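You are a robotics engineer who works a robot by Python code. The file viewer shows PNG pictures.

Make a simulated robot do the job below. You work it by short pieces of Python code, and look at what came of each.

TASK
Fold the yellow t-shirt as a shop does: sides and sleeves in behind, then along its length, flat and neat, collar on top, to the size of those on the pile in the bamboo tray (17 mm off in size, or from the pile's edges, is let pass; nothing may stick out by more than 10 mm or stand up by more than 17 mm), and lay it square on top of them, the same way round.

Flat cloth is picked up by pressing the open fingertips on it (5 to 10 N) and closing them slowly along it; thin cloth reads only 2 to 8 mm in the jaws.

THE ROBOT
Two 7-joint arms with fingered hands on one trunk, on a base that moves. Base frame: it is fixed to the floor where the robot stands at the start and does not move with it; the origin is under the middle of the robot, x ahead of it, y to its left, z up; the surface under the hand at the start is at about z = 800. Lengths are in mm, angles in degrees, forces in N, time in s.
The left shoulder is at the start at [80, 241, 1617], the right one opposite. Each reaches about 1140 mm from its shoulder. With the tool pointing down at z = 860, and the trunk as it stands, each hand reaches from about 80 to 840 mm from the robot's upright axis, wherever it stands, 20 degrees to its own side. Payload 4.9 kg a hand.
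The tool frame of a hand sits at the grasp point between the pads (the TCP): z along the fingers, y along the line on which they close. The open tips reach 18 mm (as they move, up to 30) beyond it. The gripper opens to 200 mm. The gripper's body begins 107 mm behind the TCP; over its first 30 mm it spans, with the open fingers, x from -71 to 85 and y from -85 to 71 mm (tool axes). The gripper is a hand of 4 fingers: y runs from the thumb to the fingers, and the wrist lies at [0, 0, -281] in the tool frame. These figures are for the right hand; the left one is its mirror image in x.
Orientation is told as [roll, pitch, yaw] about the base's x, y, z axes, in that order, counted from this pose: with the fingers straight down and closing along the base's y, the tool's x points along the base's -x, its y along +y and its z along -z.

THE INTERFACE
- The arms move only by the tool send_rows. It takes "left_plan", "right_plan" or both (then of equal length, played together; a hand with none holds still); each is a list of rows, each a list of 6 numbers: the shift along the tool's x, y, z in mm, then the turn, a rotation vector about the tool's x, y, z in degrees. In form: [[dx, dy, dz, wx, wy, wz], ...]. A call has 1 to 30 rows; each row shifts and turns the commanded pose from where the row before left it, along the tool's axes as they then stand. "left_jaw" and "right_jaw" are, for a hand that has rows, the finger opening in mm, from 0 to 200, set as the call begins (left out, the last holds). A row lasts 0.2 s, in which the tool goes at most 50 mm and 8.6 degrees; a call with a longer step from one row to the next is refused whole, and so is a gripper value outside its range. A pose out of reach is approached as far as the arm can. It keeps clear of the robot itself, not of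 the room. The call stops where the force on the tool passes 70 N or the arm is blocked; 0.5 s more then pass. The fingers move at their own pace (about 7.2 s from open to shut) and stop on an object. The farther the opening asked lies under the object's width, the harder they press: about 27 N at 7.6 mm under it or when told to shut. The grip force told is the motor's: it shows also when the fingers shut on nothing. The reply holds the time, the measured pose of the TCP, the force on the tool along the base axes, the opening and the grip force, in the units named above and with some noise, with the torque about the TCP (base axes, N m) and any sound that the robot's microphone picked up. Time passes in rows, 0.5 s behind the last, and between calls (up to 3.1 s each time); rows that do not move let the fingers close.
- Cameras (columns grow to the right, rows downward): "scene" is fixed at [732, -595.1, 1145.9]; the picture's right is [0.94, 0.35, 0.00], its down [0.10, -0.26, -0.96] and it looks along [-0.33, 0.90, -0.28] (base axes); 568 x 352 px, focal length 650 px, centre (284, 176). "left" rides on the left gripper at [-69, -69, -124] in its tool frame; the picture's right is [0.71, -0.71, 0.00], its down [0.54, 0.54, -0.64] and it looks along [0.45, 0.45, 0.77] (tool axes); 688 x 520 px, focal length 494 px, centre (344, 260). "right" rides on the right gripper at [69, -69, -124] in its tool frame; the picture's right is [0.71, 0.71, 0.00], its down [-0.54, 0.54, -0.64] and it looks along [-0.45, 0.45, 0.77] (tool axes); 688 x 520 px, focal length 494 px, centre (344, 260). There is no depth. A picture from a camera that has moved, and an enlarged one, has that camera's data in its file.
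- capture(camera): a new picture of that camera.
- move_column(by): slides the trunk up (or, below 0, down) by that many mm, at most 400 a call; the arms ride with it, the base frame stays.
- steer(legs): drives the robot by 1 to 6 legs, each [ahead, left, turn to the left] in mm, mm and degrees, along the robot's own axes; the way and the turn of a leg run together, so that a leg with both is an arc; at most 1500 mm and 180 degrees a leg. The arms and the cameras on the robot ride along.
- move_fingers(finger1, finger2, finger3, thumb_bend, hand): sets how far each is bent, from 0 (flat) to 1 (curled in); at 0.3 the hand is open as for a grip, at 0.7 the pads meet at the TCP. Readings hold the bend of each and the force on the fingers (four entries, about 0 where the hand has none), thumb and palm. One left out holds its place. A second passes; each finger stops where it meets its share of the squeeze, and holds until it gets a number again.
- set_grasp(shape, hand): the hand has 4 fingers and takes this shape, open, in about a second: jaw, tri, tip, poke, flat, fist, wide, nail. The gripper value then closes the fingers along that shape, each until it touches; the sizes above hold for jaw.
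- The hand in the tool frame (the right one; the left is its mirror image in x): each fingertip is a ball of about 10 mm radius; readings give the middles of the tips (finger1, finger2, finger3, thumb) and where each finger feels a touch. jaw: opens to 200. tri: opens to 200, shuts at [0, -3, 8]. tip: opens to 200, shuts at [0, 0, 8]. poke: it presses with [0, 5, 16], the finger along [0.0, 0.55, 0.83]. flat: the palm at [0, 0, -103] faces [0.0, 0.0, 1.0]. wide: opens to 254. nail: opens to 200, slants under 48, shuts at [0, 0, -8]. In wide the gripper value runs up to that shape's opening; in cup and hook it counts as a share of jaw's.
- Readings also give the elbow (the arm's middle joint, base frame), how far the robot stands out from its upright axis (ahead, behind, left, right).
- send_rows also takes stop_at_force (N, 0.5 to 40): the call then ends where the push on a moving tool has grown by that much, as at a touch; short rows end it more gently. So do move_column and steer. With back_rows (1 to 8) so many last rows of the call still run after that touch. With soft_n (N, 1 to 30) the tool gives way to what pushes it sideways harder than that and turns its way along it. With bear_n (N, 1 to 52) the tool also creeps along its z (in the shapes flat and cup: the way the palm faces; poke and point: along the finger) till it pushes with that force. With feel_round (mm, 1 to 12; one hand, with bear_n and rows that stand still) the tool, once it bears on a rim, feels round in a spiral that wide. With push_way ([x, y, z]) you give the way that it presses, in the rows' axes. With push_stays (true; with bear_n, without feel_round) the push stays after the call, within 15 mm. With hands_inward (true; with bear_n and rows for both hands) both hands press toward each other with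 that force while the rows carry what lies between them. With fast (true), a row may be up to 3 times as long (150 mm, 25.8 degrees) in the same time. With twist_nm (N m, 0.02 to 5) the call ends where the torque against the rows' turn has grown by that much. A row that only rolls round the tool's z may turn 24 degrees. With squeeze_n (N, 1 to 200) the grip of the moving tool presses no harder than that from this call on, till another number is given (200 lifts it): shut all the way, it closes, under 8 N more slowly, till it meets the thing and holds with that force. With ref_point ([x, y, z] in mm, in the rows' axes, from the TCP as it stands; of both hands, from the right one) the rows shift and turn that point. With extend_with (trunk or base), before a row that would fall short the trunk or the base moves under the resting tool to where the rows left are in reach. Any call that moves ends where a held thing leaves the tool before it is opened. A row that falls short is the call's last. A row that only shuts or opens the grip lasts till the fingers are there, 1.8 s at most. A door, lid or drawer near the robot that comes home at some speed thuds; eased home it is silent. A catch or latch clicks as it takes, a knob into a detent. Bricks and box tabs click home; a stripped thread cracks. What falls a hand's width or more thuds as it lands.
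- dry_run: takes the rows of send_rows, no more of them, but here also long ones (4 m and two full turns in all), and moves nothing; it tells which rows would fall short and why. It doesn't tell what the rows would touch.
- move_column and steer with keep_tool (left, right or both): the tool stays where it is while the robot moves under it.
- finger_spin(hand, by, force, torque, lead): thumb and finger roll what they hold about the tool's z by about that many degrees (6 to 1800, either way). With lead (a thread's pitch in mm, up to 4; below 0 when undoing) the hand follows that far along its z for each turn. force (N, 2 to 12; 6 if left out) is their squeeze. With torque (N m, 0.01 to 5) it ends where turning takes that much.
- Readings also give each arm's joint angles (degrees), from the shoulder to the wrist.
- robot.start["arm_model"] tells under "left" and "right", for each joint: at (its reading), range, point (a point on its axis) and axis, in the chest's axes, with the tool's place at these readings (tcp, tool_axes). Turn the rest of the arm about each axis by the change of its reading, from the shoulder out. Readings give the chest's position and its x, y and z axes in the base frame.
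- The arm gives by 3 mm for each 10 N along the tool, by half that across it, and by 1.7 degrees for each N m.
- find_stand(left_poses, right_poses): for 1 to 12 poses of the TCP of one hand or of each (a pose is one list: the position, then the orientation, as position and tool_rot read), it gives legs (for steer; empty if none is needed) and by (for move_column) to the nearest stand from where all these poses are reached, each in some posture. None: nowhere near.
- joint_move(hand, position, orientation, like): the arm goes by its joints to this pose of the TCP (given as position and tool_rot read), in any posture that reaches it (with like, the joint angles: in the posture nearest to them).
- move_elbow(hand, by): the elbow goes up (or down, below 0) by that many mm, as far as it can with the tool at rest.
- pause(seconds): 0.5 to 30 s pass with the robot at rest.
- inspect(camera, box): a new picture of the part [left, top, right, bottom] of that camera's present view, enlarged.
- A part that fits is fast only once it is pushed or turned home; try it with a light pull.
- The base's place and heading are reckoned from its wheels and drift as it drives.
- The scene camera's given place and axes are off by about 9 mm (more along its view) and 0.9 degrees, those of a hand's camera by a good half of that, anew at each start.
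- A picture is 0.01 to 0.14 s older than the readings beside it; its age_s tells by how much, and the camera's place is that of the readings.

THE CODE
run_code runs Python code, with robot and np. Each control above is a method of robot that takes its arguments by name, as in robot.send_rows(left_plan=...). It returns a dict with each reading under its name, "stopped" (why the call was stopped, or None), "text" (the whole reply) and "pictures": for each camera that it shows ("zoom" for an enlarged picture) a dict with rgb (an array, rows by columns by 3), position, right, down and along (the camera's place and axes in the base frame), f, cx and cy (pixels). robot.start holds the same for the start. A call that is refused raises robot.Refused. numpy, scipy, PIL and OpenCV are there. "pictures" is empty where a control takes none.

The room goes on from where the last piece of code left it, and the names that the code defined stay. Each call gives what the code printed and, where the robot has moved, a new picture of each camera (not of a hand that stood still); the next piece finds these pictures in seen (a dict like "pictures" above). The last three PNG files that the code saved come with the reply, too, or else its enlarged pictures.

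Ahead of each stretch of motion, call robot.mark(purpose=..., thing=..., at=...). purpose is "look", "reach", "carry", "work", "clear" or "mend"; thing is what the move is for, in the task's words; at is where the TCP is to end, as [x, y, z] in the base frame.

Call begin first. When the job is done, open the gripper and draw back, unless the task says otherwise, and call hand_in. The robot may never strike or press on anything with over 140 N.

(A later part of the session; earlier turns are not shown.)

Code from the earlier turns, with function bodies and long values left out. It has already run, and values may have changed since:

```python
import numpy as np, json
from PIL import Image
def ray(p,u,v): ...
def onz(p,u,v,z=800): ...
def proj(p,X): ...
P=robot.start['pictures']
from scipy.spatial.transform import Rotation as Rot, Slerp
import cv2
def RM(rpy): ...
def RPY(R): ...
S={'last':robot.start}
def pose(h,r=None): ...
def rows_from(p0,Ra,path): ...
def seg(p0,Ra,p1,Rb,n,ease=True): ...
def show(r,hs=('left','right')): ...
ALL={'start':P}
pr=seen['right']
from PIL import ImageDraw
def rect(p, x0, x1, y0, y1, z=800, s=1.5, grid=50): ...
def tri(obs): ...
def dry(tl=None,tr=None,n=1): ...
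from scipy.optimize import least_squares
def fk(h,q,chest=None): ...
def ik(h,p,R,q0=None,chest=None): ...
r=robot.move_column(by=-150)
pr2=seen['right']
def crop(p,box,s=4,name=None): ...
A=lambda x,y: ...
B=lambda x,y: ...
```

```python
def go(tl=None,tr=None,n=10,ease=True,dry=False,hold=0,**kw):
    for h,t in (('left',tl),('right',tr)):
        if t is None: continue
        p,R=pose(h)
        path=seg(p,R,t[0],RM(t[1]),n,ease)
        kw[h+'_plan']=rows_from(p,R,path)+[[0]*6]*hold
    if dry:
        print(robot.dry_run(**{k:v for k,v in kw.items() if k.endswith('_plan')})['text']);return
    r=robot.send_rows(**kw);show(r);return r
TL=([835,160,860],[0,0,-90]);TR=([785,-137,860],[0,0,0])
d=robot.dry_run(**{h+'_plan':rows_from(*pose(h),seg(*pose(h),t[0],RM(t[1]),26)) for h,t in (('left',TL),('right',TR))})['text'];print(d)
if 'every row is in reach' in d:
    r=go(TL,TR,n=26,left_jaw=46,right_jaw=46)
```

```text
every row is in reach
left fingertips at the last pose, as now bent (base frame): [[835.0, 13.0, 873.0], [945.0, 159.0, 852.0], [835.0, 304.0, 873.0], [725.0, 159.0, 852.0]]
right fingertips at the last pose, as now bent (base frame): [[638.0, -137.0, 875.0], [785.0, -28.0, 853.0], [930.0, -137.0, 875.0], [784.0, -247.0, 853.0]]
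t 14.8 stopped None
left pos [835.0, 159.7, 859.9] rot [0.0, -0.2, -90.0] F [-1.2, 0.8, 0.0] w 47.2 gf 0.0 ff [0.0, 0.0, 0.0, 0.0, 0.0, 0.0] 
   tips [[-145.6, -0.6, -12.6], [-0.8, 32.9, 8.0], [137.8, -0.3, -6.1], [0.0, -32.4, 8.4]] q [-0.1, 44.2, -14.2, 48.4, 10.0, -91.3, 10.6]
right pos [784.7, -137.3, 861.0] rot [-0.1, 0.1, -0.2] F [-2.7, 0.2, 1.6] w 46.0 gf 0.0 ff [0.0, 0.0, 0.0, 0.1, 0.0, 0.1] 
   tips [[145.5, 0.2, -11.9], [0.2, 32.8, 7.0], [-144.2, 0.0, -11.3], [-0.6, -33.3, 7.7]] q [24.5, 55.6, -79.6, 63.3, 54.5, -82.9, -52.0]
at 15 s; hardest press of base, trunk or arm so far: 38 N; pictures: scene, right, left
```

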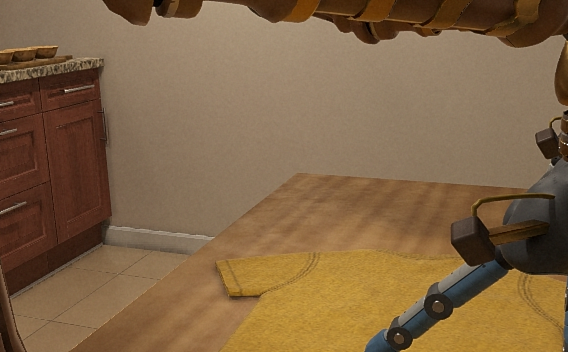

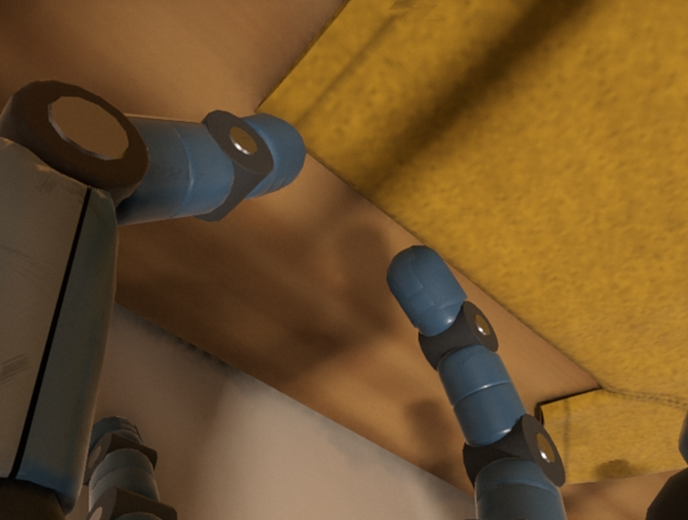

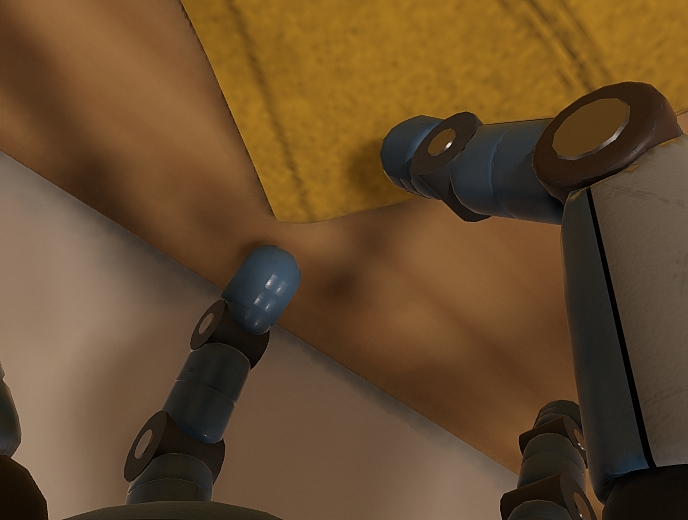

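```python
ALL['h1']=dict(seen); RD={'start':robot.start,'h1':S['last']}
def sheet(items,name,s=6,half=20,cols=5):
    W=2*half*s
    rows_=(len(items)+cols-1)//cols
    im=Image.new('RGB',(W*cols,W*rows_))
    for i,(p,u,v,lab) in enumerate(items):
        M=np.array([[1/s,0,u-half+.5/s-.5],[0,1/s,v-half+.5/s-.5]])
        c=cv2.warpAffine(np.ascontiguousarray(p['rgb']),M,(W,W),flags=cv2.INTER_CUBIC|cv2.WARP_INVERSE_MAP)
        c=Image.fromarray(np.clip(c*1.4,0,255).astype('u1'));d=ImageDraw.Draw(c)
        m=W//2
        for a,b in (((m-14,m),(m-4,m)),((m+4,m),(m+14,m)),((m,m-14),(m,m-4)),((m,m+4),(m,m+14))): d.line([a,b],fill='cyan')
        d.text((2,2),f'{lab} {u},{v}',fill='white');d.rectangle([0,0,W-1,W-1],outline='black')
        im.paste(c,((i%cols)*W,(i//cols)*W))
    im.save(name)
h1=ALL['h1']
sheet([(P['right'],216,186,'hem'),(pr,588,14,'hem'),(pr2,679,83,'hem'),(h1['right'],257,108,'hem'),(P['right'],440,343,'pit'),(h1['right'],602,388,'pit'),(P['right'],403,354,'cuffb'),(h1['right'],538,403,'cuffb'),(P['right'],420,414,'tip'),(h1['left'],277,221,'tip'),(P['left'],340,376,'tc'),(P['scene'],298,173,'tc'),(pr,624,227,'tfr'),(ALL['look2']['left'],343,506,'tc'),(P['scene'],216,261,'ntip')],'a.png')
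for h in ('left','right'):
    p,R=pose(h);print(h,[proj(h1[h],p+R@np.array(t)).round(1) for t in S['last'][h+'_fingertips']])
print(onz(h1['right'],257,108,803),onz(h1['right'],602,388,803),onz(h1['left'],277,221,803),onz(h1['left'],181,0,803))
```

```text
left [array([-271.2, -199.9]), array([281.1, 280.7]), array([570.6, 428.8]), array([423.4, 168.2])]
right [array([ 966. , -195.7]), array([409. , 284.4]), array([108.6, 447. ]), array([264. , 169.7])]
[ 793.00192076 -175.7129605   803.        ] [784.42664108  84.39580986 803.        ] [879.00329531 159.51078572 803.        ] [832.6822284   79.21586004 803.        ]
at 15 s; hardest press of base, trunk or arm so far: 38 N; pictures: a.png
```

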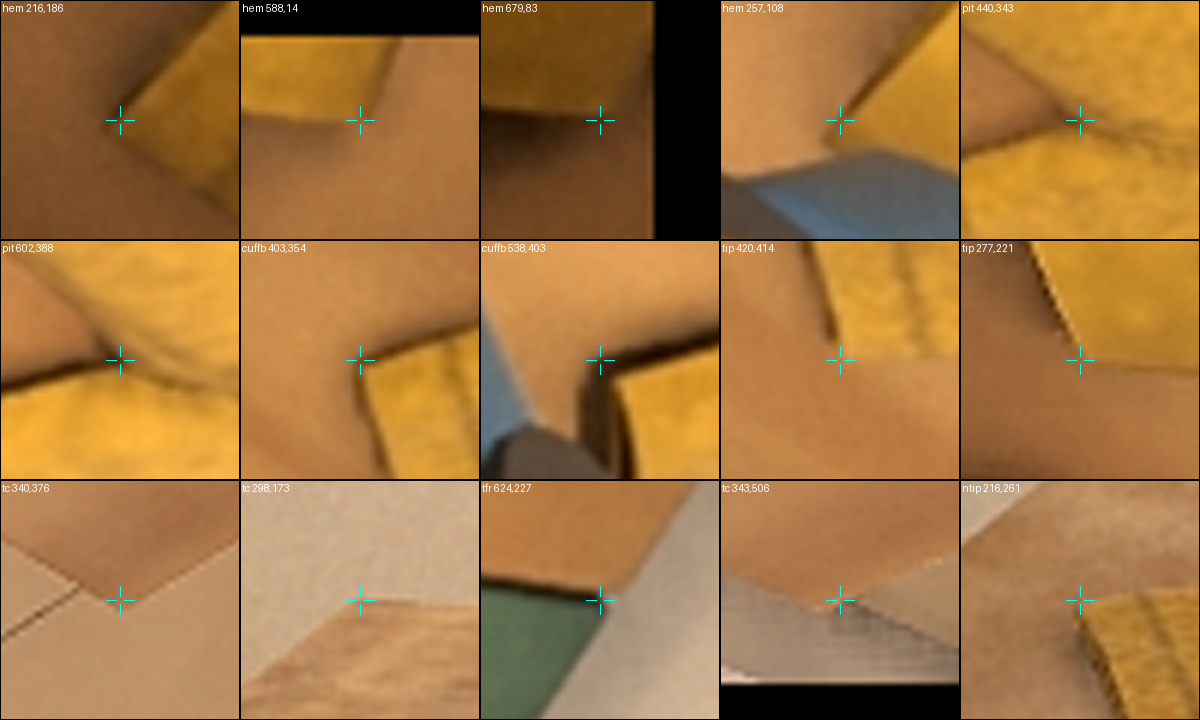

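```python
def tipsworld(h,r):
    p,R=pose(h,r);return [p+R@np.array(t) for t in r[h+'_fingertips']]
def overlay(p,pts,name,rad=10,s=2):
    im=Image.fromarray(p['rgb']).resize((p['rgb'].shape[1]*s,p['rgb'].shape[0]*s),Image.BICUBIC);d=ImageDraw.Draw(im)
    for X in pts:
        u,v=proj(p,X)*s;rr=rad*p['f']/((X-np.array(p['position']))@np.array(p['along']))*s
        d.ellipse([u-rr,v-rr,u+rr,v+rr],outline='lime')
    im.save(name)
overlay(h1['right'],tipsworld('right',S['last']),'a.png');overlay(h1['left'],tipsworld('left',S['last']),'b.png')
overlay(ALL['look1']['scene'],tipsworld('left',robot.start),'c.png')
```

```text
at 15 s; hardest press of base, trunk or arm so far: 38 N; pictures: a.png, b.png, c.png
```

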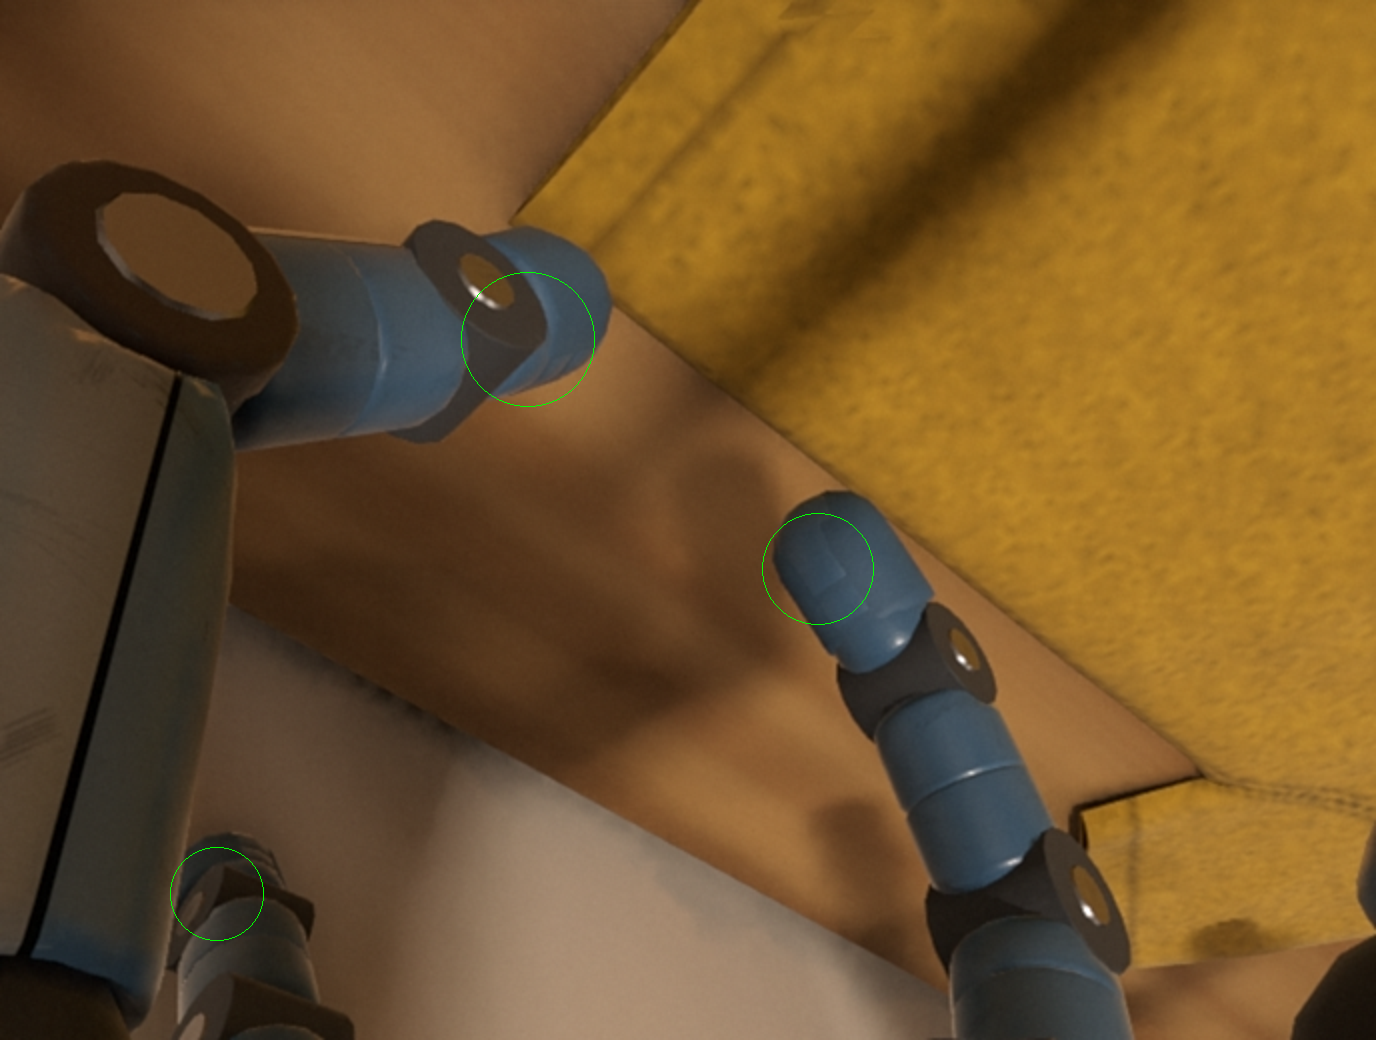

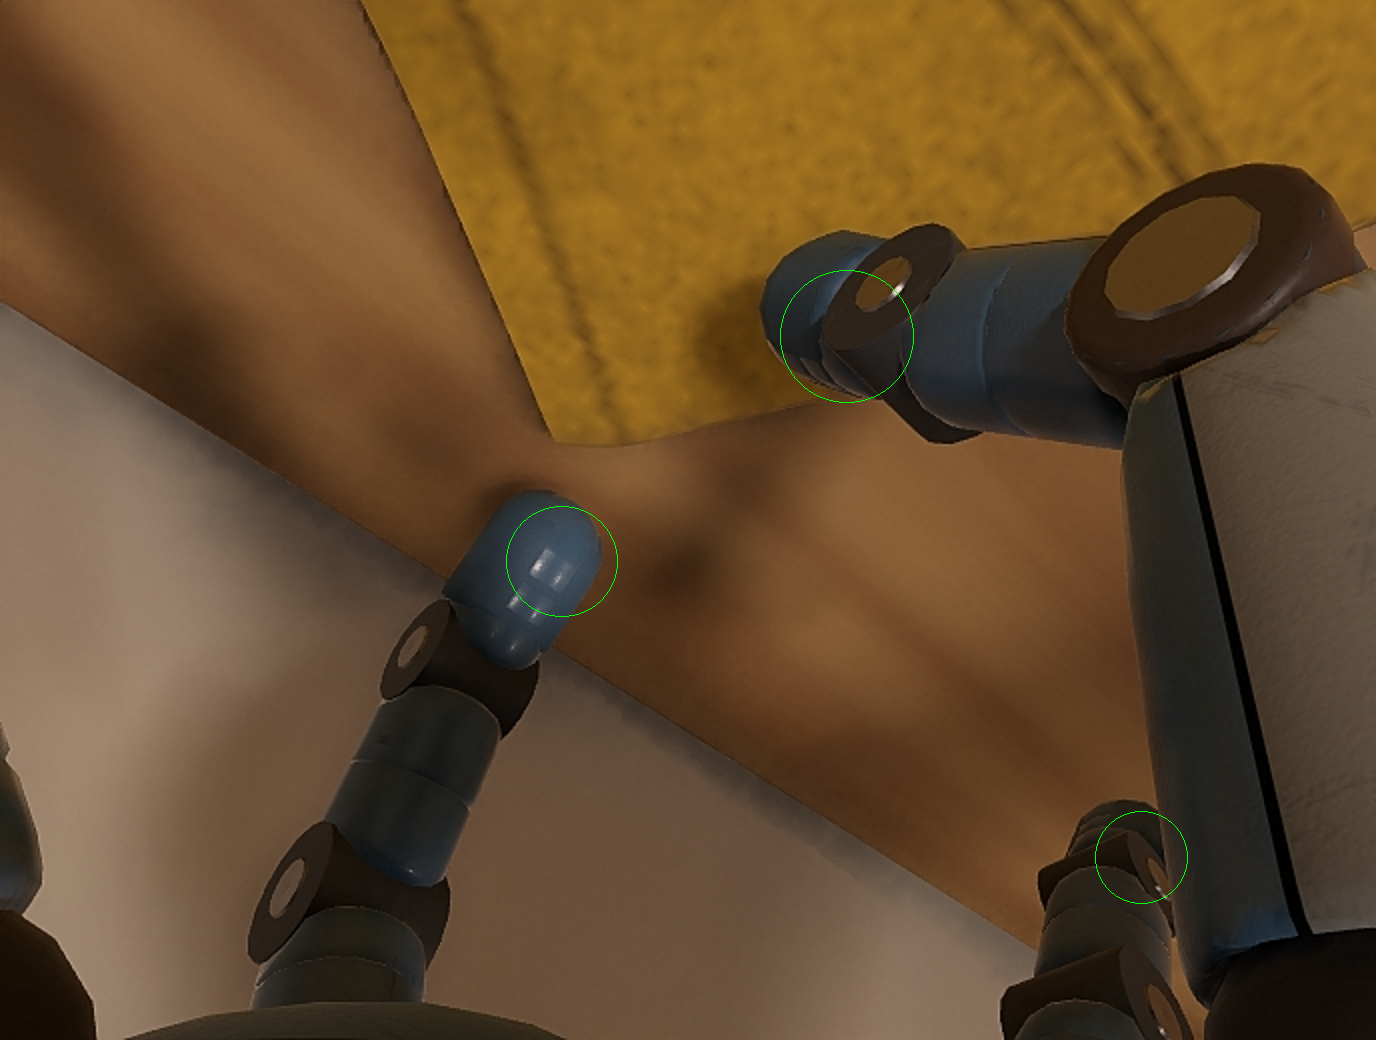

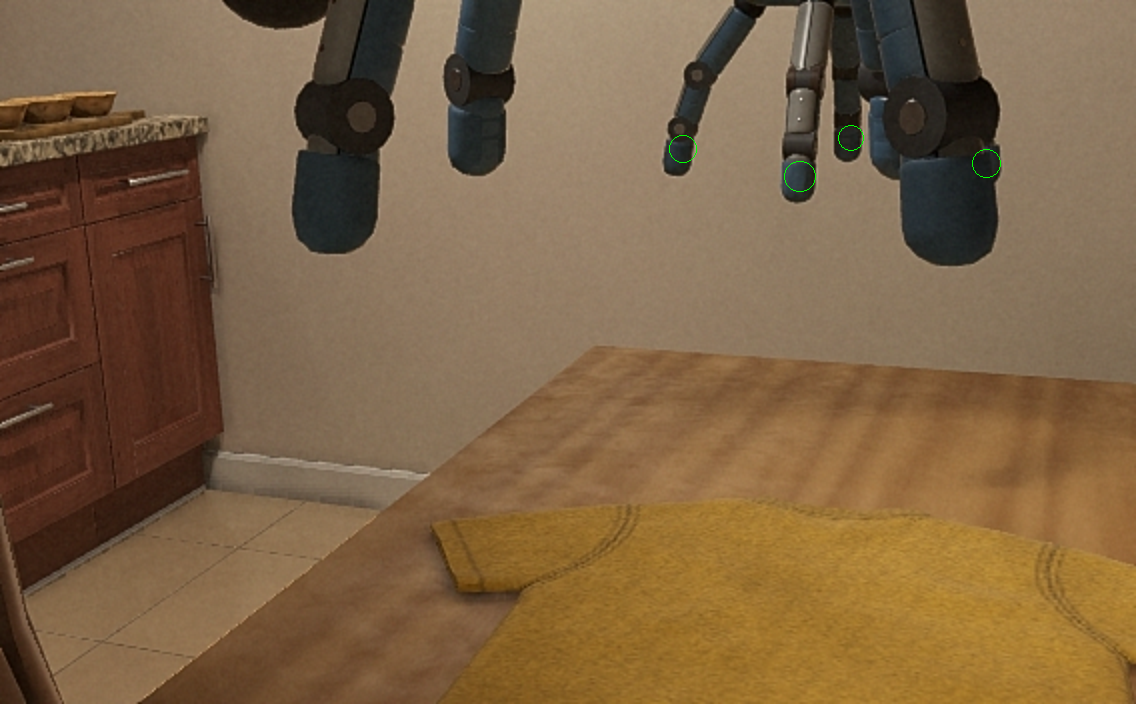

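```python
from scipy.ndimage import map_coordinates,gaussian_filter
def edgepts(p,a,b,n=12,w=7):
    a=np.array(a,float);b=np.array(b,float);t=(b-a)/np.linalg.norm(b-a);nn=np.array([-t[1],t[0]])
    im=gaussian_filter(p['rgb'].astype(float),(0.7,0.7,0));out=[]
    ss=np.arange(-w,w+.01,.25)
    for s in np.linspace(0,1,n):
        c=a+(b-a)*s;prof=0
        for k in range(-3,4):
            q=c+k*t+ss[:,None]*nn-.5
            prof=prof+np.stack([map_coordinates(im[...,j],[q[:,1],q[:,0]],order=1,mode='nearest') for j in range(3)],1)
        g=np.linalg.norm(np.gradient(prof,axis=0),axis=1);g=gaussian_filter(g,2)
        out.append(c+nn*ss[np.argmax(g)])
    out=np.array(out);m=out.mean(0);u,s_,vt=np.linalg.svd(out-m);res=(out-m)@vt[1]
    return out,res
LN=[('right',P['right'],'far',(20,224),(490,488)),('right',pr,'far',(628,222),(684,145)),('right',pr,'rt',(10,133),(610,224)),('right',pr2,'rt',(25,243),(680,327)),('right',h1['right'],'far',(125,306),(465,488)),
    ('left',P['left'],'lt',(8,177),(330,371)),('left',P['left'],'near',(350,371),(645,190)),('left',ALL['look2']['left'],'near',(355,502),(620,383)),('left',ALL['look2']['left'],'lt',(8,366),(330,503)),('left',h1['left'],'far',(8,157),(510,470)),
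    ('scene',ALL['look1']['scene'],'near',(290,179),(78,345)),('scene',ALL['look1']['scene'],'lt',(310,174),(560,190))]
EP=[]
for c,p,n,a,b in LN:
    o,res=edgepts(p,a,b);print(c,n,res.round(1));EP.append((c,p,n,o))
```

```text
right far [-0.1 -0.1  0.   0.4 -0.   0.  -0.1 -0.   0.1 -0.1 -0.   0.1]
right far [ 0.1 -0.  -0.1 -0.   0.1 -0.  -0.1  0.   0.1  0.  -0.1  0. ]
right rt [-0.1 -0.1 -0.1  0.2 -0.  -0.   0.2 -0.  -0.  -0.  -0.  -0. ]
right rt [ 0.1 -0.   0.  -0.1 -0.   0.1 -0.1 -0.   0.1 -0.1  0.   0.1]
right far [ 0.3 -0.2  0.  -0.2  0.  -0.2  0.   0.   0.   0.3 -0.2  0. ]
left lt [-0.1 -0.1  0.1  0.1  0.1  0.4  0.4 -0.9 -0.4  0.1  0.3  0.1]
left near [ 0.  -0.1  0.  -0.1  0.   0.1 -0.   0.1 -0.  -0.2 -0.   0.1]
left near [ 0.  -0.3  0.2 -0.1  0.   0.2 -0.1  0.1  0.1  0.  -0.1 -0.1]
left lt [-0.3 -0.3 -0.5 -0.2 -1.2  4.1 -0.4 -0.1 -0.3 -0.3 -0.5 -0.2]
left far [-0.  -0.2 -0.4 -0.5 -0.2  2.1 -0.  -0.2 -0.1 -0.3 -0.2 -0.1]
scene near [-0.2 -0.1  0.2  0.2 -0.   0.3 -0.2 -0.2  0.1 -0.1 -0.   0. ]
scene lt [ 0.1 -0.  -0.1  0.  -0.1  0.   0.2 -0.2  0.2 -0.2 -0.   0.1]
at 15 s; hardest press of base, trunk or arm so far: 38 N; pictures: none, as the robot has not moved
```

```python
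CAL={c:np.zeros(6) for c in ('left','right','scene')}
def corr(p,c,x=None):
    x=CAL[c] if x is None else x
    C=np.array([p['right'],p['down'],p['along']],float).T
    U,_,Vt=np.linalg.svd(C);C=U@Vt
    C2=C@Rot.from_rotvec(np.radians(x[3:])).as_matrix()
    q=dict(p);q['position']=np.array(p['position'])+C@x[:3];q['right'],q['down'],q['along']=C2.T;return q
PT={'hem':[('right',P['right'],214,187),('right',pr,588.5,14.5),('right',pr2,679.5,82.5),('right',h1['right'],255,111)],
    'pit':[('right',P['right'],439,343),('right',h1['right'],601,387)],
    'tip':[('right',P['right'],420,413.5),('left',h1['left'],277,221)],
    'ctn':[('right',pr,*A(282,742)),('right',pr2,*B(318,795))],
    'ctf':[('right',pr,*A(580,771)),('right',pr2,*B(678,821))]}
ZP={'hem':(3,2),'pit':(3,2),'tip':(3,3)}
X0={'hem':[795,-173,803],'pit':[785,86,803],'tip':[879,165,803],'ctn':[688,-641,835],'ctf':[788,-638,835]}
def BA(zt_prior=(800,4)):
    names=list(PT)
    def f(x):
        cal={'left':x[0:6],'right':x[6:12],'scene':x[12:18]};zt,th,xf,xn,yl,yr=x[18:24];res=[]
        for c,sg in (('left',(3,.35)),('right',(3,.35)),('scene',(7,.6))): res+=list(cal[c][:3]/sg[0])+list(cal[c][3:]/sg[1])
        res.append((zt-zt_prior[0])/zt_prior[1])
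        ex=np.array([np.cos(np.radians(th)),np.sin(np.radians(th)),0]);ey=np.array([-ex[1],ex[0],0])
        for c,p,n,o in EP:
            q=corr(p,c,cal[c]);e,val,t={'far':(ex,xf,ey),'near':(ex,xn,ey),'lt':(ey,yl,ex),'rt':(ey,yr,ex)}[n]
            X=e*val+np.array([0,0,zt]);nn=np.cross(X-q['position'],t);nn/=np.linalg.norm(nn)
            for u,v in (o[:3].mean(0),o[-3:].mean(0)):
                d=ray(q,u,v)[1];res.append(nn@d/np.linalg.norm(d)*q['f']/1.2)
        for i,nm in enumerate(names):
            X=x[24+3*i:27+3*i]
            for c,p,u,v in PT[nm]: res+=list((proj(corr(p,c,cal[c]),X)-[u,v])/1.6)
            if nm in ZP: res.append((X[2]-zt-ZP[nm][0])/ZP[nm][1])
        return np.array(res)
    s=least_squares(f,np.r_[np.zeros(18),800,0,930,325,630,-355,np.concatenate([X0[n] for n in names])])
    x=s.x;CAL.update(left=x[0:6],right=x[6:12],scene=x[12:18])
    print({k:v.round(2).tolist() for k,v in CAL.items()});print('table',x[18:24].round(1),'cost',round(s.cost,1),'max',np.abs(s.fun).max().round(1))
    for i,nm in enumerate(names): print(nm,x[24+3*i:27+3*i].round(1))
    return s
s=BA()
sc=corr(ALL['look1']['scene'],'scene')
for nm,uv in dict(ntip=(216,261),ncuffb=(230,296),npit=(260,295),nedge=(224,350),collarN=(372,249.5),collarF=(462,257.5),shN=(316,252),shF=(523,271)).items(): print(nm,onz(sc,*uv,803).round(0))
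c0=corr(P['right'],'right')
for uv in [(378,0),(403,354),(632,373)]: print(uv,onz(c0,*uv,803).round(0))
c2=corr(pr2,'right');print(onz(c2,90,0,803),onz(c2,679,82,803))
```

```text
{'left': [1.79, 1.22, 0.4, -0.03, 0.08, -0.1], 'right': [-0.4, 2.15, 1.81, -0.05, -0.56, -0.05], 'scene': [-0.85, -2.71, -0.02, 0.54, -0.0, 0.8]}
table [ 7.983e+02  3.000e-01  9.361e+02  3.130e+02  6.357e+02 -3.610e+02] cost 5.3 max 1.6
hem [ 799.1 -174.6  800.6]
pit [789.8  85.2 801. ]
tip [878.7 162.2 803.2]
ctn [ 683.  -645.4  834.9]
ctf [ 782.6 -643.1  834.5]
ntip [358. 144. 803.]
ncuffb [421.  52. 803.]
npit [454.  66. 803.]
nedge [467. -63. 803.]
collarN [550. 250. 803.]
collarF [672. 260. 803.]
shN [478. 217. 803.]
shF [750. 238. 803.]
(378, 0) [ 624. -181.  803.]
(403, 354) [824.  72. 803.]
(632, 373) [677. 261. 803.]
[ 485.73178561 -187.2421444   803.        ] [ 796.84461976 -174.00904708  803.        ]
at 15 s; hardest press of base, trunk or arm so far: 38 N; pictures: none, as the robot has not moved
```

```python
robot.mark(purpose='reach',thing='far sleeve and hem corner of the yellow t-shirt',at=[830,152,821])
r=go(([830,152,829],[0,0,-88]),([786,-132,828],[0,0,2]),n=4)
Z=[[0.]*6]
r=robot.send_rows(left_plan=Z*7,right_plan=Z*7,bear_n=7);show(r);print(r['text'][-400:])
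```

```text
t 16.1 stopped None
left pos [830.2, 151.7, 829.2] rot [-0.1, 0.1, -88.0] F [0.5, 0.5, 0.4] w 47.2 gf 0.0 ff [0.1, 0.0, 0.0, 0.0, 0.0, 0.0] 
   tips [[-145.6, -0.6, -12.6], [-0.8, 32.9, 8.0], [145.6, 0.9, -12.6], [0.0, -32.4, 8.4]] q [-1.3, 44.1, -13.9, 44.2, 9.5, -87.3, 13.0]
right pos [786.0, -131.8, 828.0] rot [0.2, 0.0, 1.9] F [-1.3, 0.7, 1.4] w 46.0 gf 0.1 ff [0.0, 0.0, 0.0, 0.0, 0.1, 0.0] 
   tips [[145.5, 0.2, -11.9], [0.2, 32.8, 7.0], [-144.2, 0.0, -11.3], [-0.6, -33.3, 7.7]] q [22.2, 54.2, -79.5, 58.4, 54.1, -79.3, -55.8]
t 17.9 stopped None
left pos [830.5, 152.2, 820.5] rot [-0.1, 0.0, -88.0] F [0.3, 1.2, 6.7] w 44.9 gf 0.1 ff [0.1, 0.1, 0.1, 0.0, 0.0, 0.1] 
   tips [[-145.6, -0.6, -12.6], [-0.3, 31.0, 7.2], [145.6, 0.9, -12.6], [-0.4, -31.7, 8.3]] q [-1.6, 44.9, -13.8, 41.4, 9.6, -85.3, 12.7]
right pos [786.2, -131.4, 820.2] rot [0.1, -0.1, 2.0] F [-3.5, 0.8, 7.0] w 46.2 gf 0.1 ff [0.0, 0.0, 0.1, 0.0, 0.1, 0.0] 
   tips [[145.5, 0.2, -11.9], [0.3, 31.9, 7.9], [-144.2, 0.0, -11.3], [-0.1, -32.8, 8.3]] q [21.3, 54.0, -79.3, 56.7, 54.0, -78.3, -56.4]
ow a turn about the tool's z of: [190.0, -170.0]
right joints allow a turn about the tool's z of: [250.0, -120.0]
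trunk travel left (down, up): [-484.0, 356.0]
robot x, y, heading: [1.4, 1.4, 0.0]
stands out: [940.0, 300.0, 320.0, 430.0]
chest position: [6.6, -0.4, 1466.7]
chest axes: [[1.0, 0.0, -0.0045], [0.0, 1.0, 0.0003], [0.0045, -0.0003, 1.0]]
hardest press of base, trunk or arm so far: 38 N
at 18 s; hardest press of base, trunk or arm so far: 38 N; pictures: scene, right, left
```

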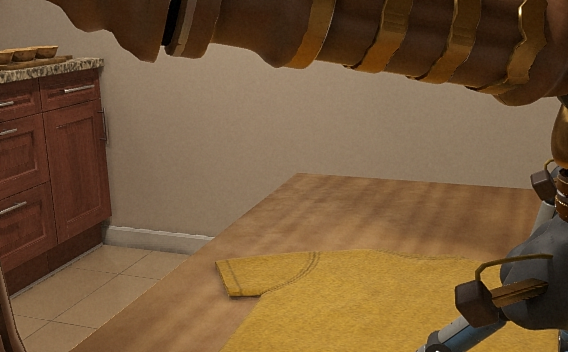

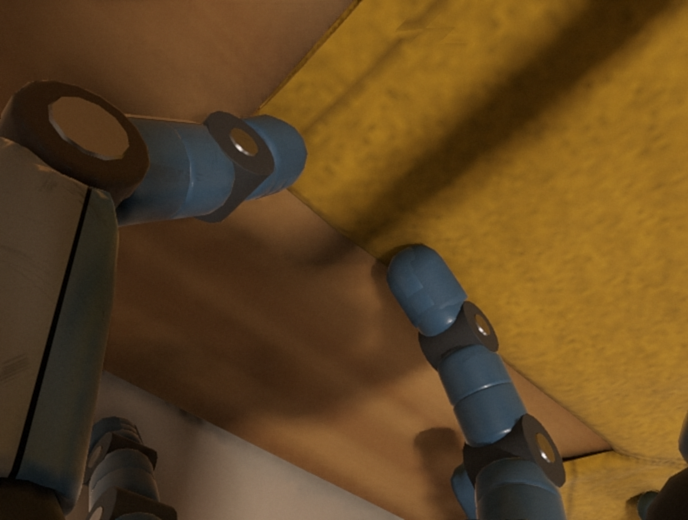

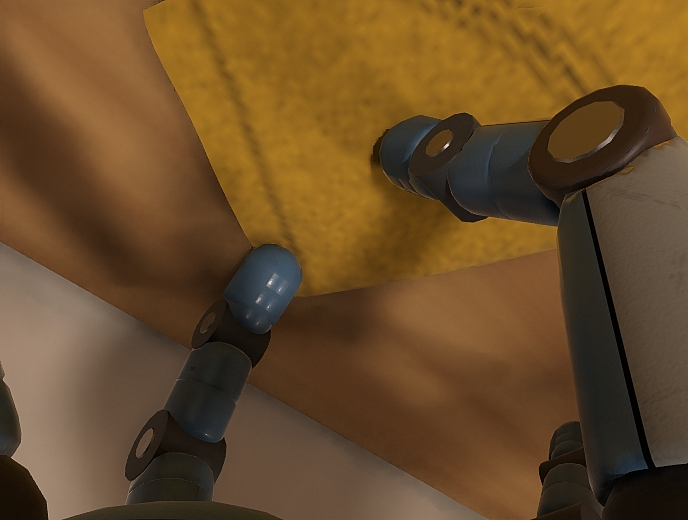

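```python
robot.mark(purpose='work',thing='pinch the far side of the yellow t-shirt',at=[810,152,820])
r=robot.send_rows(left_plan=[[0,-2.5,0,0,0,0]]*8+Z*3,right_plan=[[0,2.5,0,0,0,0]]*8+Z*3,left_jaw=0,right_jaw=0,bear_n=7,squeeze_n=15);show(r)
```

```text
t 20.6 stopped None
left pos [811.2, 151.0, 820.8] rot [0.1, 0.0, -88.0] F [1.6, 0.6, 5.7] w 0.0 gf 15.1 ff [0.0, 0.0, 0.0, 0.1, 0.0, 0.1] 
   tips [[-131.7, 0.2, -2.0], [0.1, 10.5, 7.9], [133.5, 0.1, -2.8], [-0.5, -7.2, 8.7]] q [-0.8, 40.5, -14.0, 49.5, 8.9, -88.8, 13.4]
right pos [785.6, -112.4, 821.9] rot [0.2, -0.1, 1.9] F [-3.2, -0.9, 8.0] w 0.0 gf 15.5 ff [0.0, 0.0, 0.1, 0.1, 0.0, 0.0] 
   tips [[135.1, 0.6, -4.2], [-0.1, 10.1, 10.3], [-128.0, 0.1, 0.9], [-0.5, -10.1, 9.5]] q [19.5, 54.0, -78.6, 56.2, 53.8, -78.4, -55.2]
at 21 s; hardest press of base, trunk or arm so far: 38 N; pictures: scene, right, left
```

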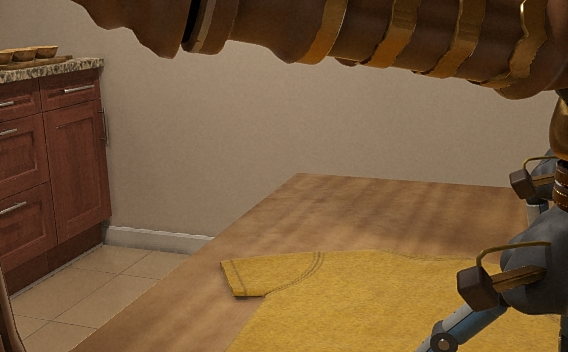

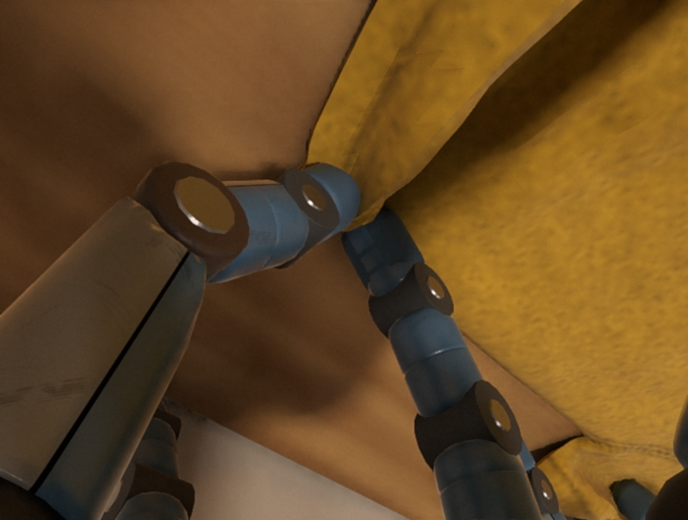

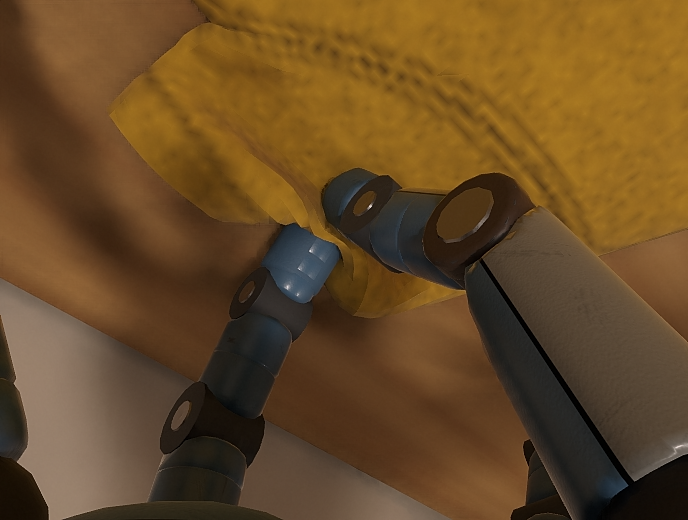

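```python
ALL['p1']=dict(seen)
for c,box,nm in (('left',[200,120,440,300],'a.png'),('right',[250,120,490,300],'b.png')):
    r=robot.inspect(camera=c,box=box); Image.fromarray(np.clip(r['pictures']['zoom']['rgb']*1.3,0,255).astype('u1')).save(nm)
sc=corr(seen['scene'],'scene')
rect(sc,330,830,-120,300,z=802,s=2).save('c.png')
print(onz(corr(seen['right'],'right'),582,436,802))
```

```text
[796.39562465  82.42243853 802.        ]
at 21 s; hardest press of base, trunk or arm so far: 38 N; pictures: a.png, b.png, c.png
```

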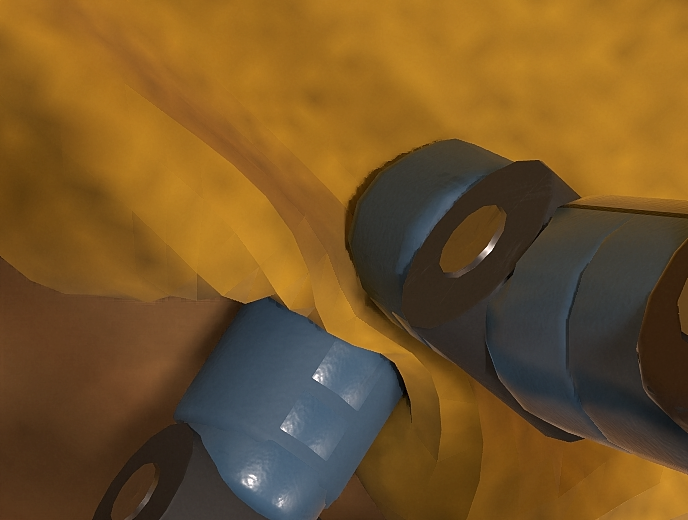

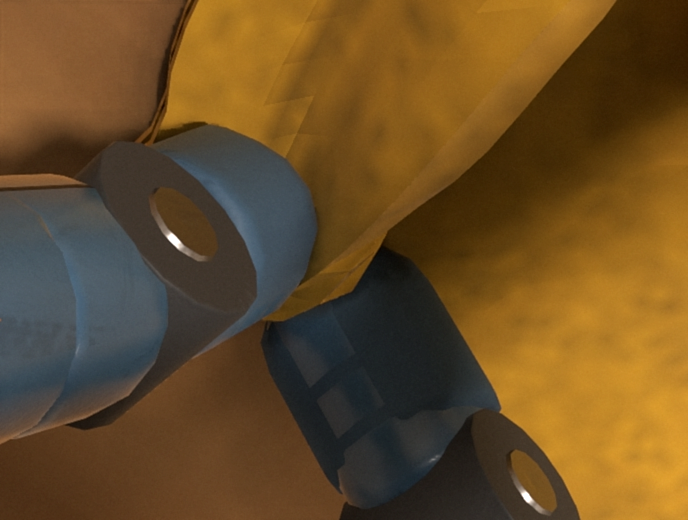

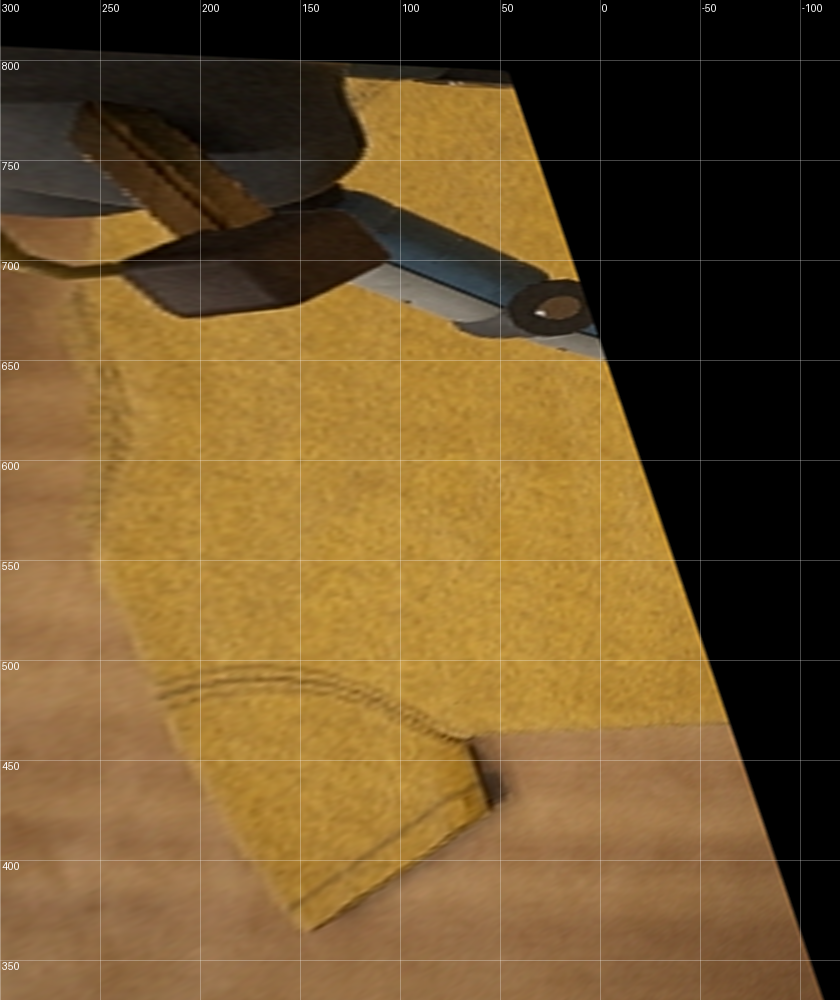

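```python
Ry=lambda a:Rot.from_euler('y',a,degrees=True).as_matrix()
Rx=lambda a:Rot.from_euler('x',a,degrees=True).as_matrix()
Rz=lambda a:Rot.from_euler('z',a,degrees=True).as_matrix()
def play(pl=None,pr_=None,dry=False,**kw):
    for h,path in (('left',pl),('right',pr_)):
        if path is not None: kw[h+'_plan']=rows_from(*pose(h),path)
    d=robot.dry_run(**{k:v for k,v in kw.items() if k.endswith('_plan')})['text']
    if dry or 'every row is in reach' not in d: print(d);return None
    r=robot.send_rows(**kw);show(r);return r
U=np.array([.9993,.036,0]);V=np.array([-.036,.9993,0]);EZ=np.array([0,0,1.])
pL0,RL0=pose('left');pR0,RR0=pose('right')
def farL(t):
    a=np.radians(t);tilt=-35*min(1,max(0,(t-20)/140))
    return pL0+U*(95*(np.cos(a)-1))+EZ*(82*np.sin(a)+12*t/180),Ry(tilt)@RM([0,0,-88])
def farR(t):
    a=np.radians(t)
    return pR0+U*(61*(np.cos(a)-1))+EZ*(52*np.sin(a)+12*t/180),RM([0,0,2])
robot.mark(purpose='work',thing='fold the far side and sleeve of the yellow t-shirt in',at=farL(172)[0].round(0).tolist())
T=np.linspace(0,110,12)[1:]
r=play([farL(t) for t in T],[farR(t) for t in T])
```

```text
t 23.5 stopped None
left pos [683.1, 146.5, 902.4] rot [22.1, -0.6, -88.1] F [0.9, -0.6, -1.4] w 0.0 gf 15.7 ff [0.1, 0.0, 0.0, 0.1, 0.0, 0.0] 
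   tips [[-115.3, -0.3, 6.0], [0.1, 10.5, 7.9], [115.9, -0.7, 5.7], [-0.6, -7.5, 9.2]] q [4.0, 9.0, -16.6, 105.9, -2.5, -92.7, 14.3]
right pos [703.0, -114.7, 875.5] rot [0.2, 0.0, 1.9] F [-2.1, 0.8, 1.2] w 0.0 gf 15.0 ff [0.0, 0.1, 0.1, 0.0, 0.1, 0.0] 
   tips [[115.3, 0.0, 5.9], [-0.1, 10.1, 10.3], [-124.5, 0.1, 4.3], [-0.3, -8.4, 9.3]] q [33.1, 50.3, -83.6, 82.6, 49.7, -89.8, -44.8]
at 24 s; hardest press of base, trunk or arm so far: 38 N; pictures: scene, right, left
```

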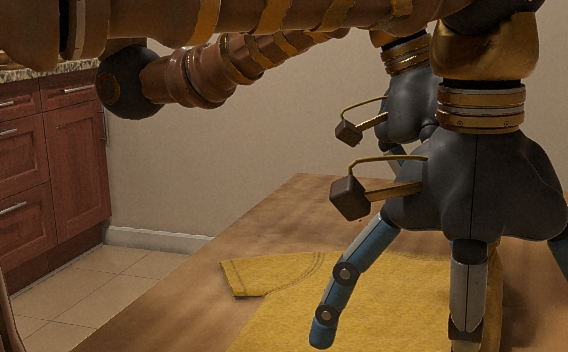

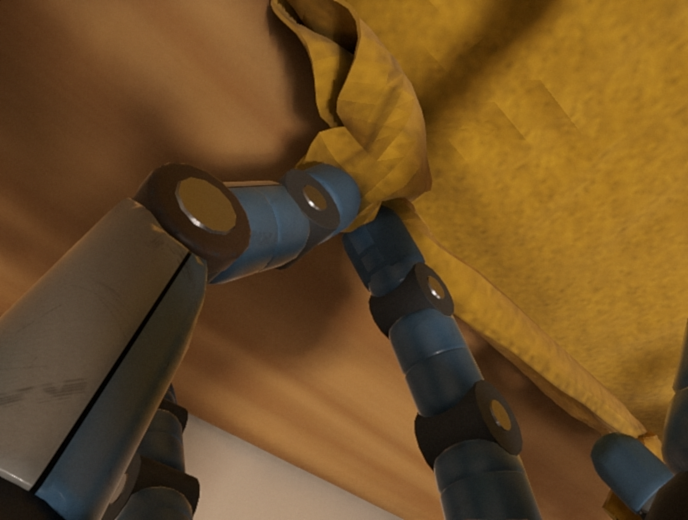

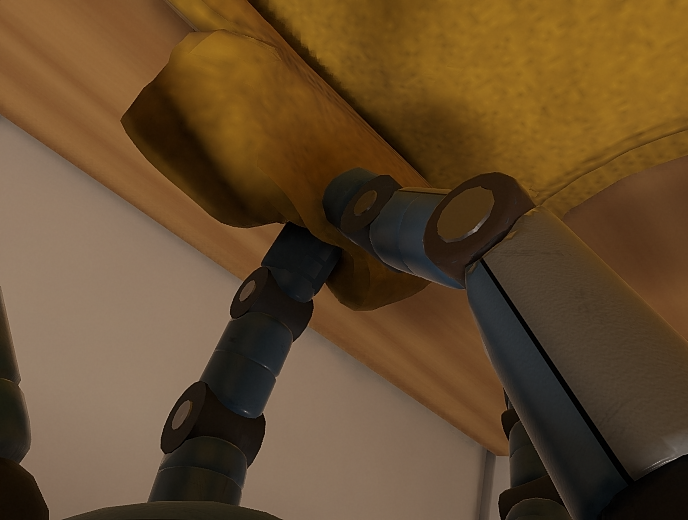

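```python
ALL['f1']=dict(seen)
def zoom(c,box,nm,g=1.3,big=1):
    r=robot.inspect(camera=c,box=box); z=r['pictures']['zoom']
    im=Image.fromarray(np.clip(z['rgb']*g,0,255).astype('u1'))
    if big!=1: im=im.resize((int(im.width*big),int(im.height*big)),Image.BICUBIC)
    im.save(nm);return z
zoom('right',[220,0,520,230],'a.png');zoom('right',[370,190,688,520],'b.png');zoom('scene',[400,210,568,352],'c.png',1.6)
cr=corr(seen['right'],'right')
for uv,z in [((272,5),803),((420,205),803),((430,185),850),((640,432),840),((610,420),830),((500,335),830),((500,335),850)]: print(uv,onz(cr,*uv,z).round(0))
```

```text
(272, 5) [ 689. -171.  803.]
(420, 205) [703. -65. 803.]
(430, 185) [680. -98. 850.]
(640, 432) [695. 129. 840.]
(610, 420) [706. 122. 830.]
(500, 335) [713.   9. 830.]
(500, 335) [704. -14. 850.]
at 24 s; hardest press of base, trunk or arm so far: 38 N; pictures: a.png, b.png, c.png
```

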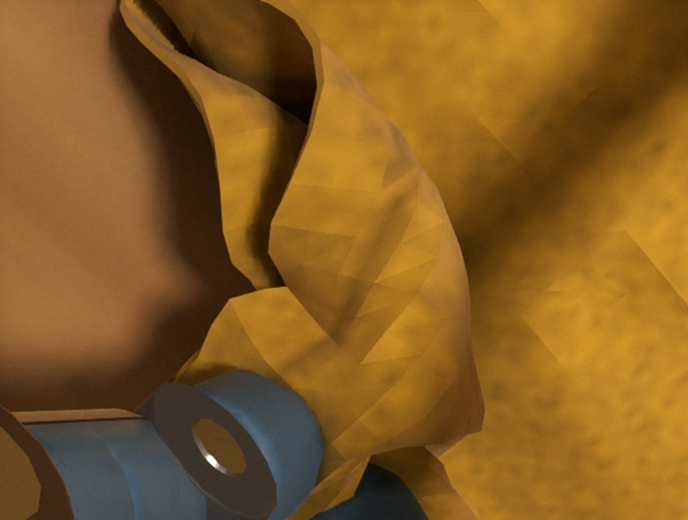

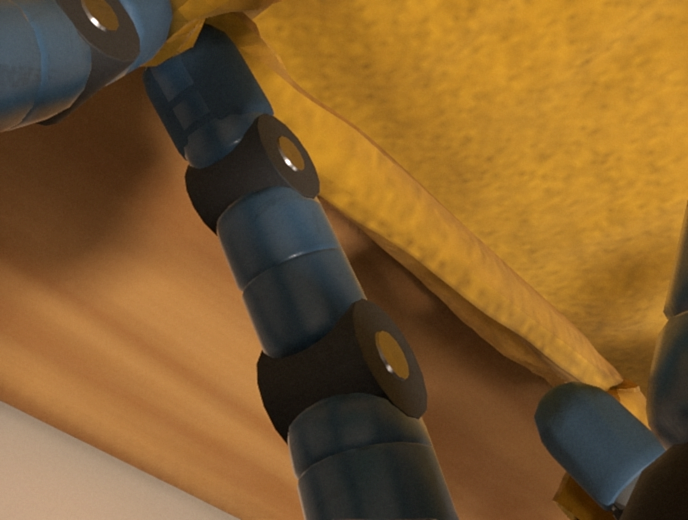

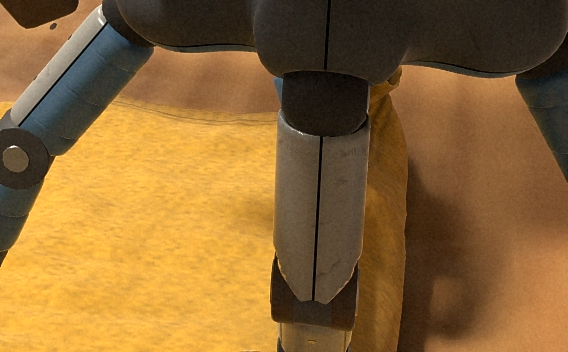

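```python
T=np.linspace(110,165,8)[1:]
r=play([farL(t) for t in T],[(farR(t)[0]-V*8*(t-110)/55,farR(t)[1]) for t in T])
```

```text
t 25.3 stopped None
left pos [623.7, 144.6, 853.2] rot [35.2, -1.0, -88.3] F [1.5, -1.4, -1.3] w 0.0 gf 15.3 ff [0.1, 0.0, 0.1, 0.1, 0.1, 0.1] 
   tips [[-115.3, -0.3, 6.0], [0.1, 10.5, 7.9], [115.9, -0.7, 5.7], [0.1, -7.2, 9.7]] q [4.1, -8.1, -16.3, 112.6, -9.5, -70.1, 13.8]
right pos [665.9, -125.2, 846.8] rot [-0.1, -0.1, 2.3] F [-2.4, 2.4, 2.6] w 0.0 gf 14.4 ff [0.1, 0.1, 0.0, 0.0, 0.1, 0.0] 
   tips [[115.3, 0.0, 5.9], [-0.1, 10.1, 10.3], [-124.5, 0.1, 4.3], [-0.3, -8.4, 9.3]] q [38.1, 46.7, -87.6, 86.7, 46.3, -89.4, -44.4]
at 25 s; hardest press of base, trunk or arm so far: 38 N; pictures: scene, right, left
```

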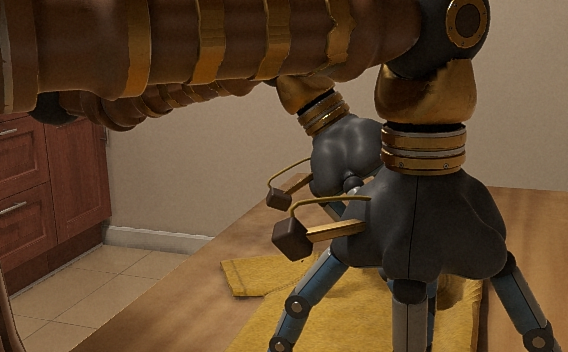

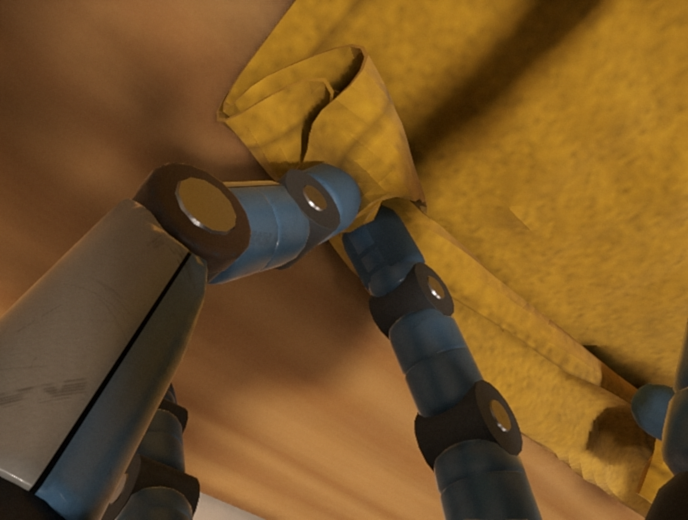

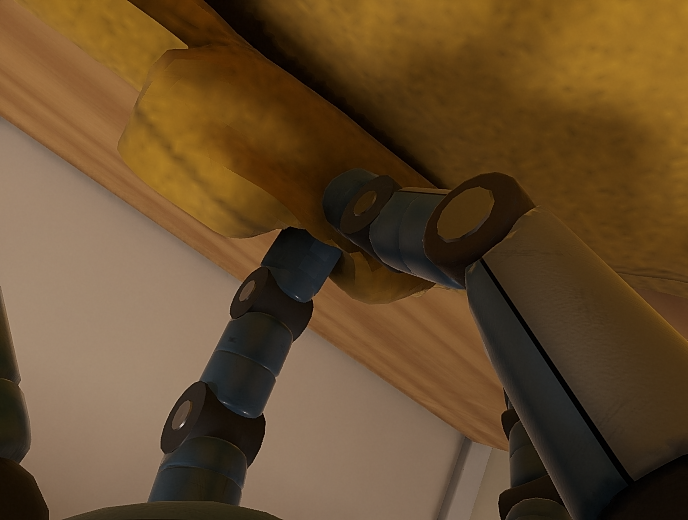

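```python
ALL['f2']=dict(seen)
cr=corr(seen['right'],'right');sc=corr(seen['scene'],'scene');cl=corr(seen['left'],'left')
rect(cr,560,800,-220,200,z=806,s=3,grid=20).save('a.png')
zoom('right',[400,200,688,520],'b.png');zoom('scene',[380,220,568,352],'c.png',1.5)
for uv in [(219,117),(332,245),(525,432),(640,517)]: print(uv,onz(cr,*uv,805).round(0))
for uv in [(481,280),(478,350)]: print(uv,onz(sc,*uv,805).round(0))
print(onz(sc,221,262,803),onz(sc,247,325,802))
```

```text
(219, 117) [ 685. -172.  805.]
(332, 245) [ 696. -104.  805.]
(525, 432) [710.  81. 805.]
(640, 517) [706. 246. 805.]
(481, 280) [701. 188. 805.]
(478, 350) [710.  16. 805.]
[366.18449736 142.81218759 803.        ] [468.00541262  -5.71399259 802.        ]
at 26 s; hardest press of base, trunk or arm so far: 38 N; pictures: a.png, b.png, c.png
```

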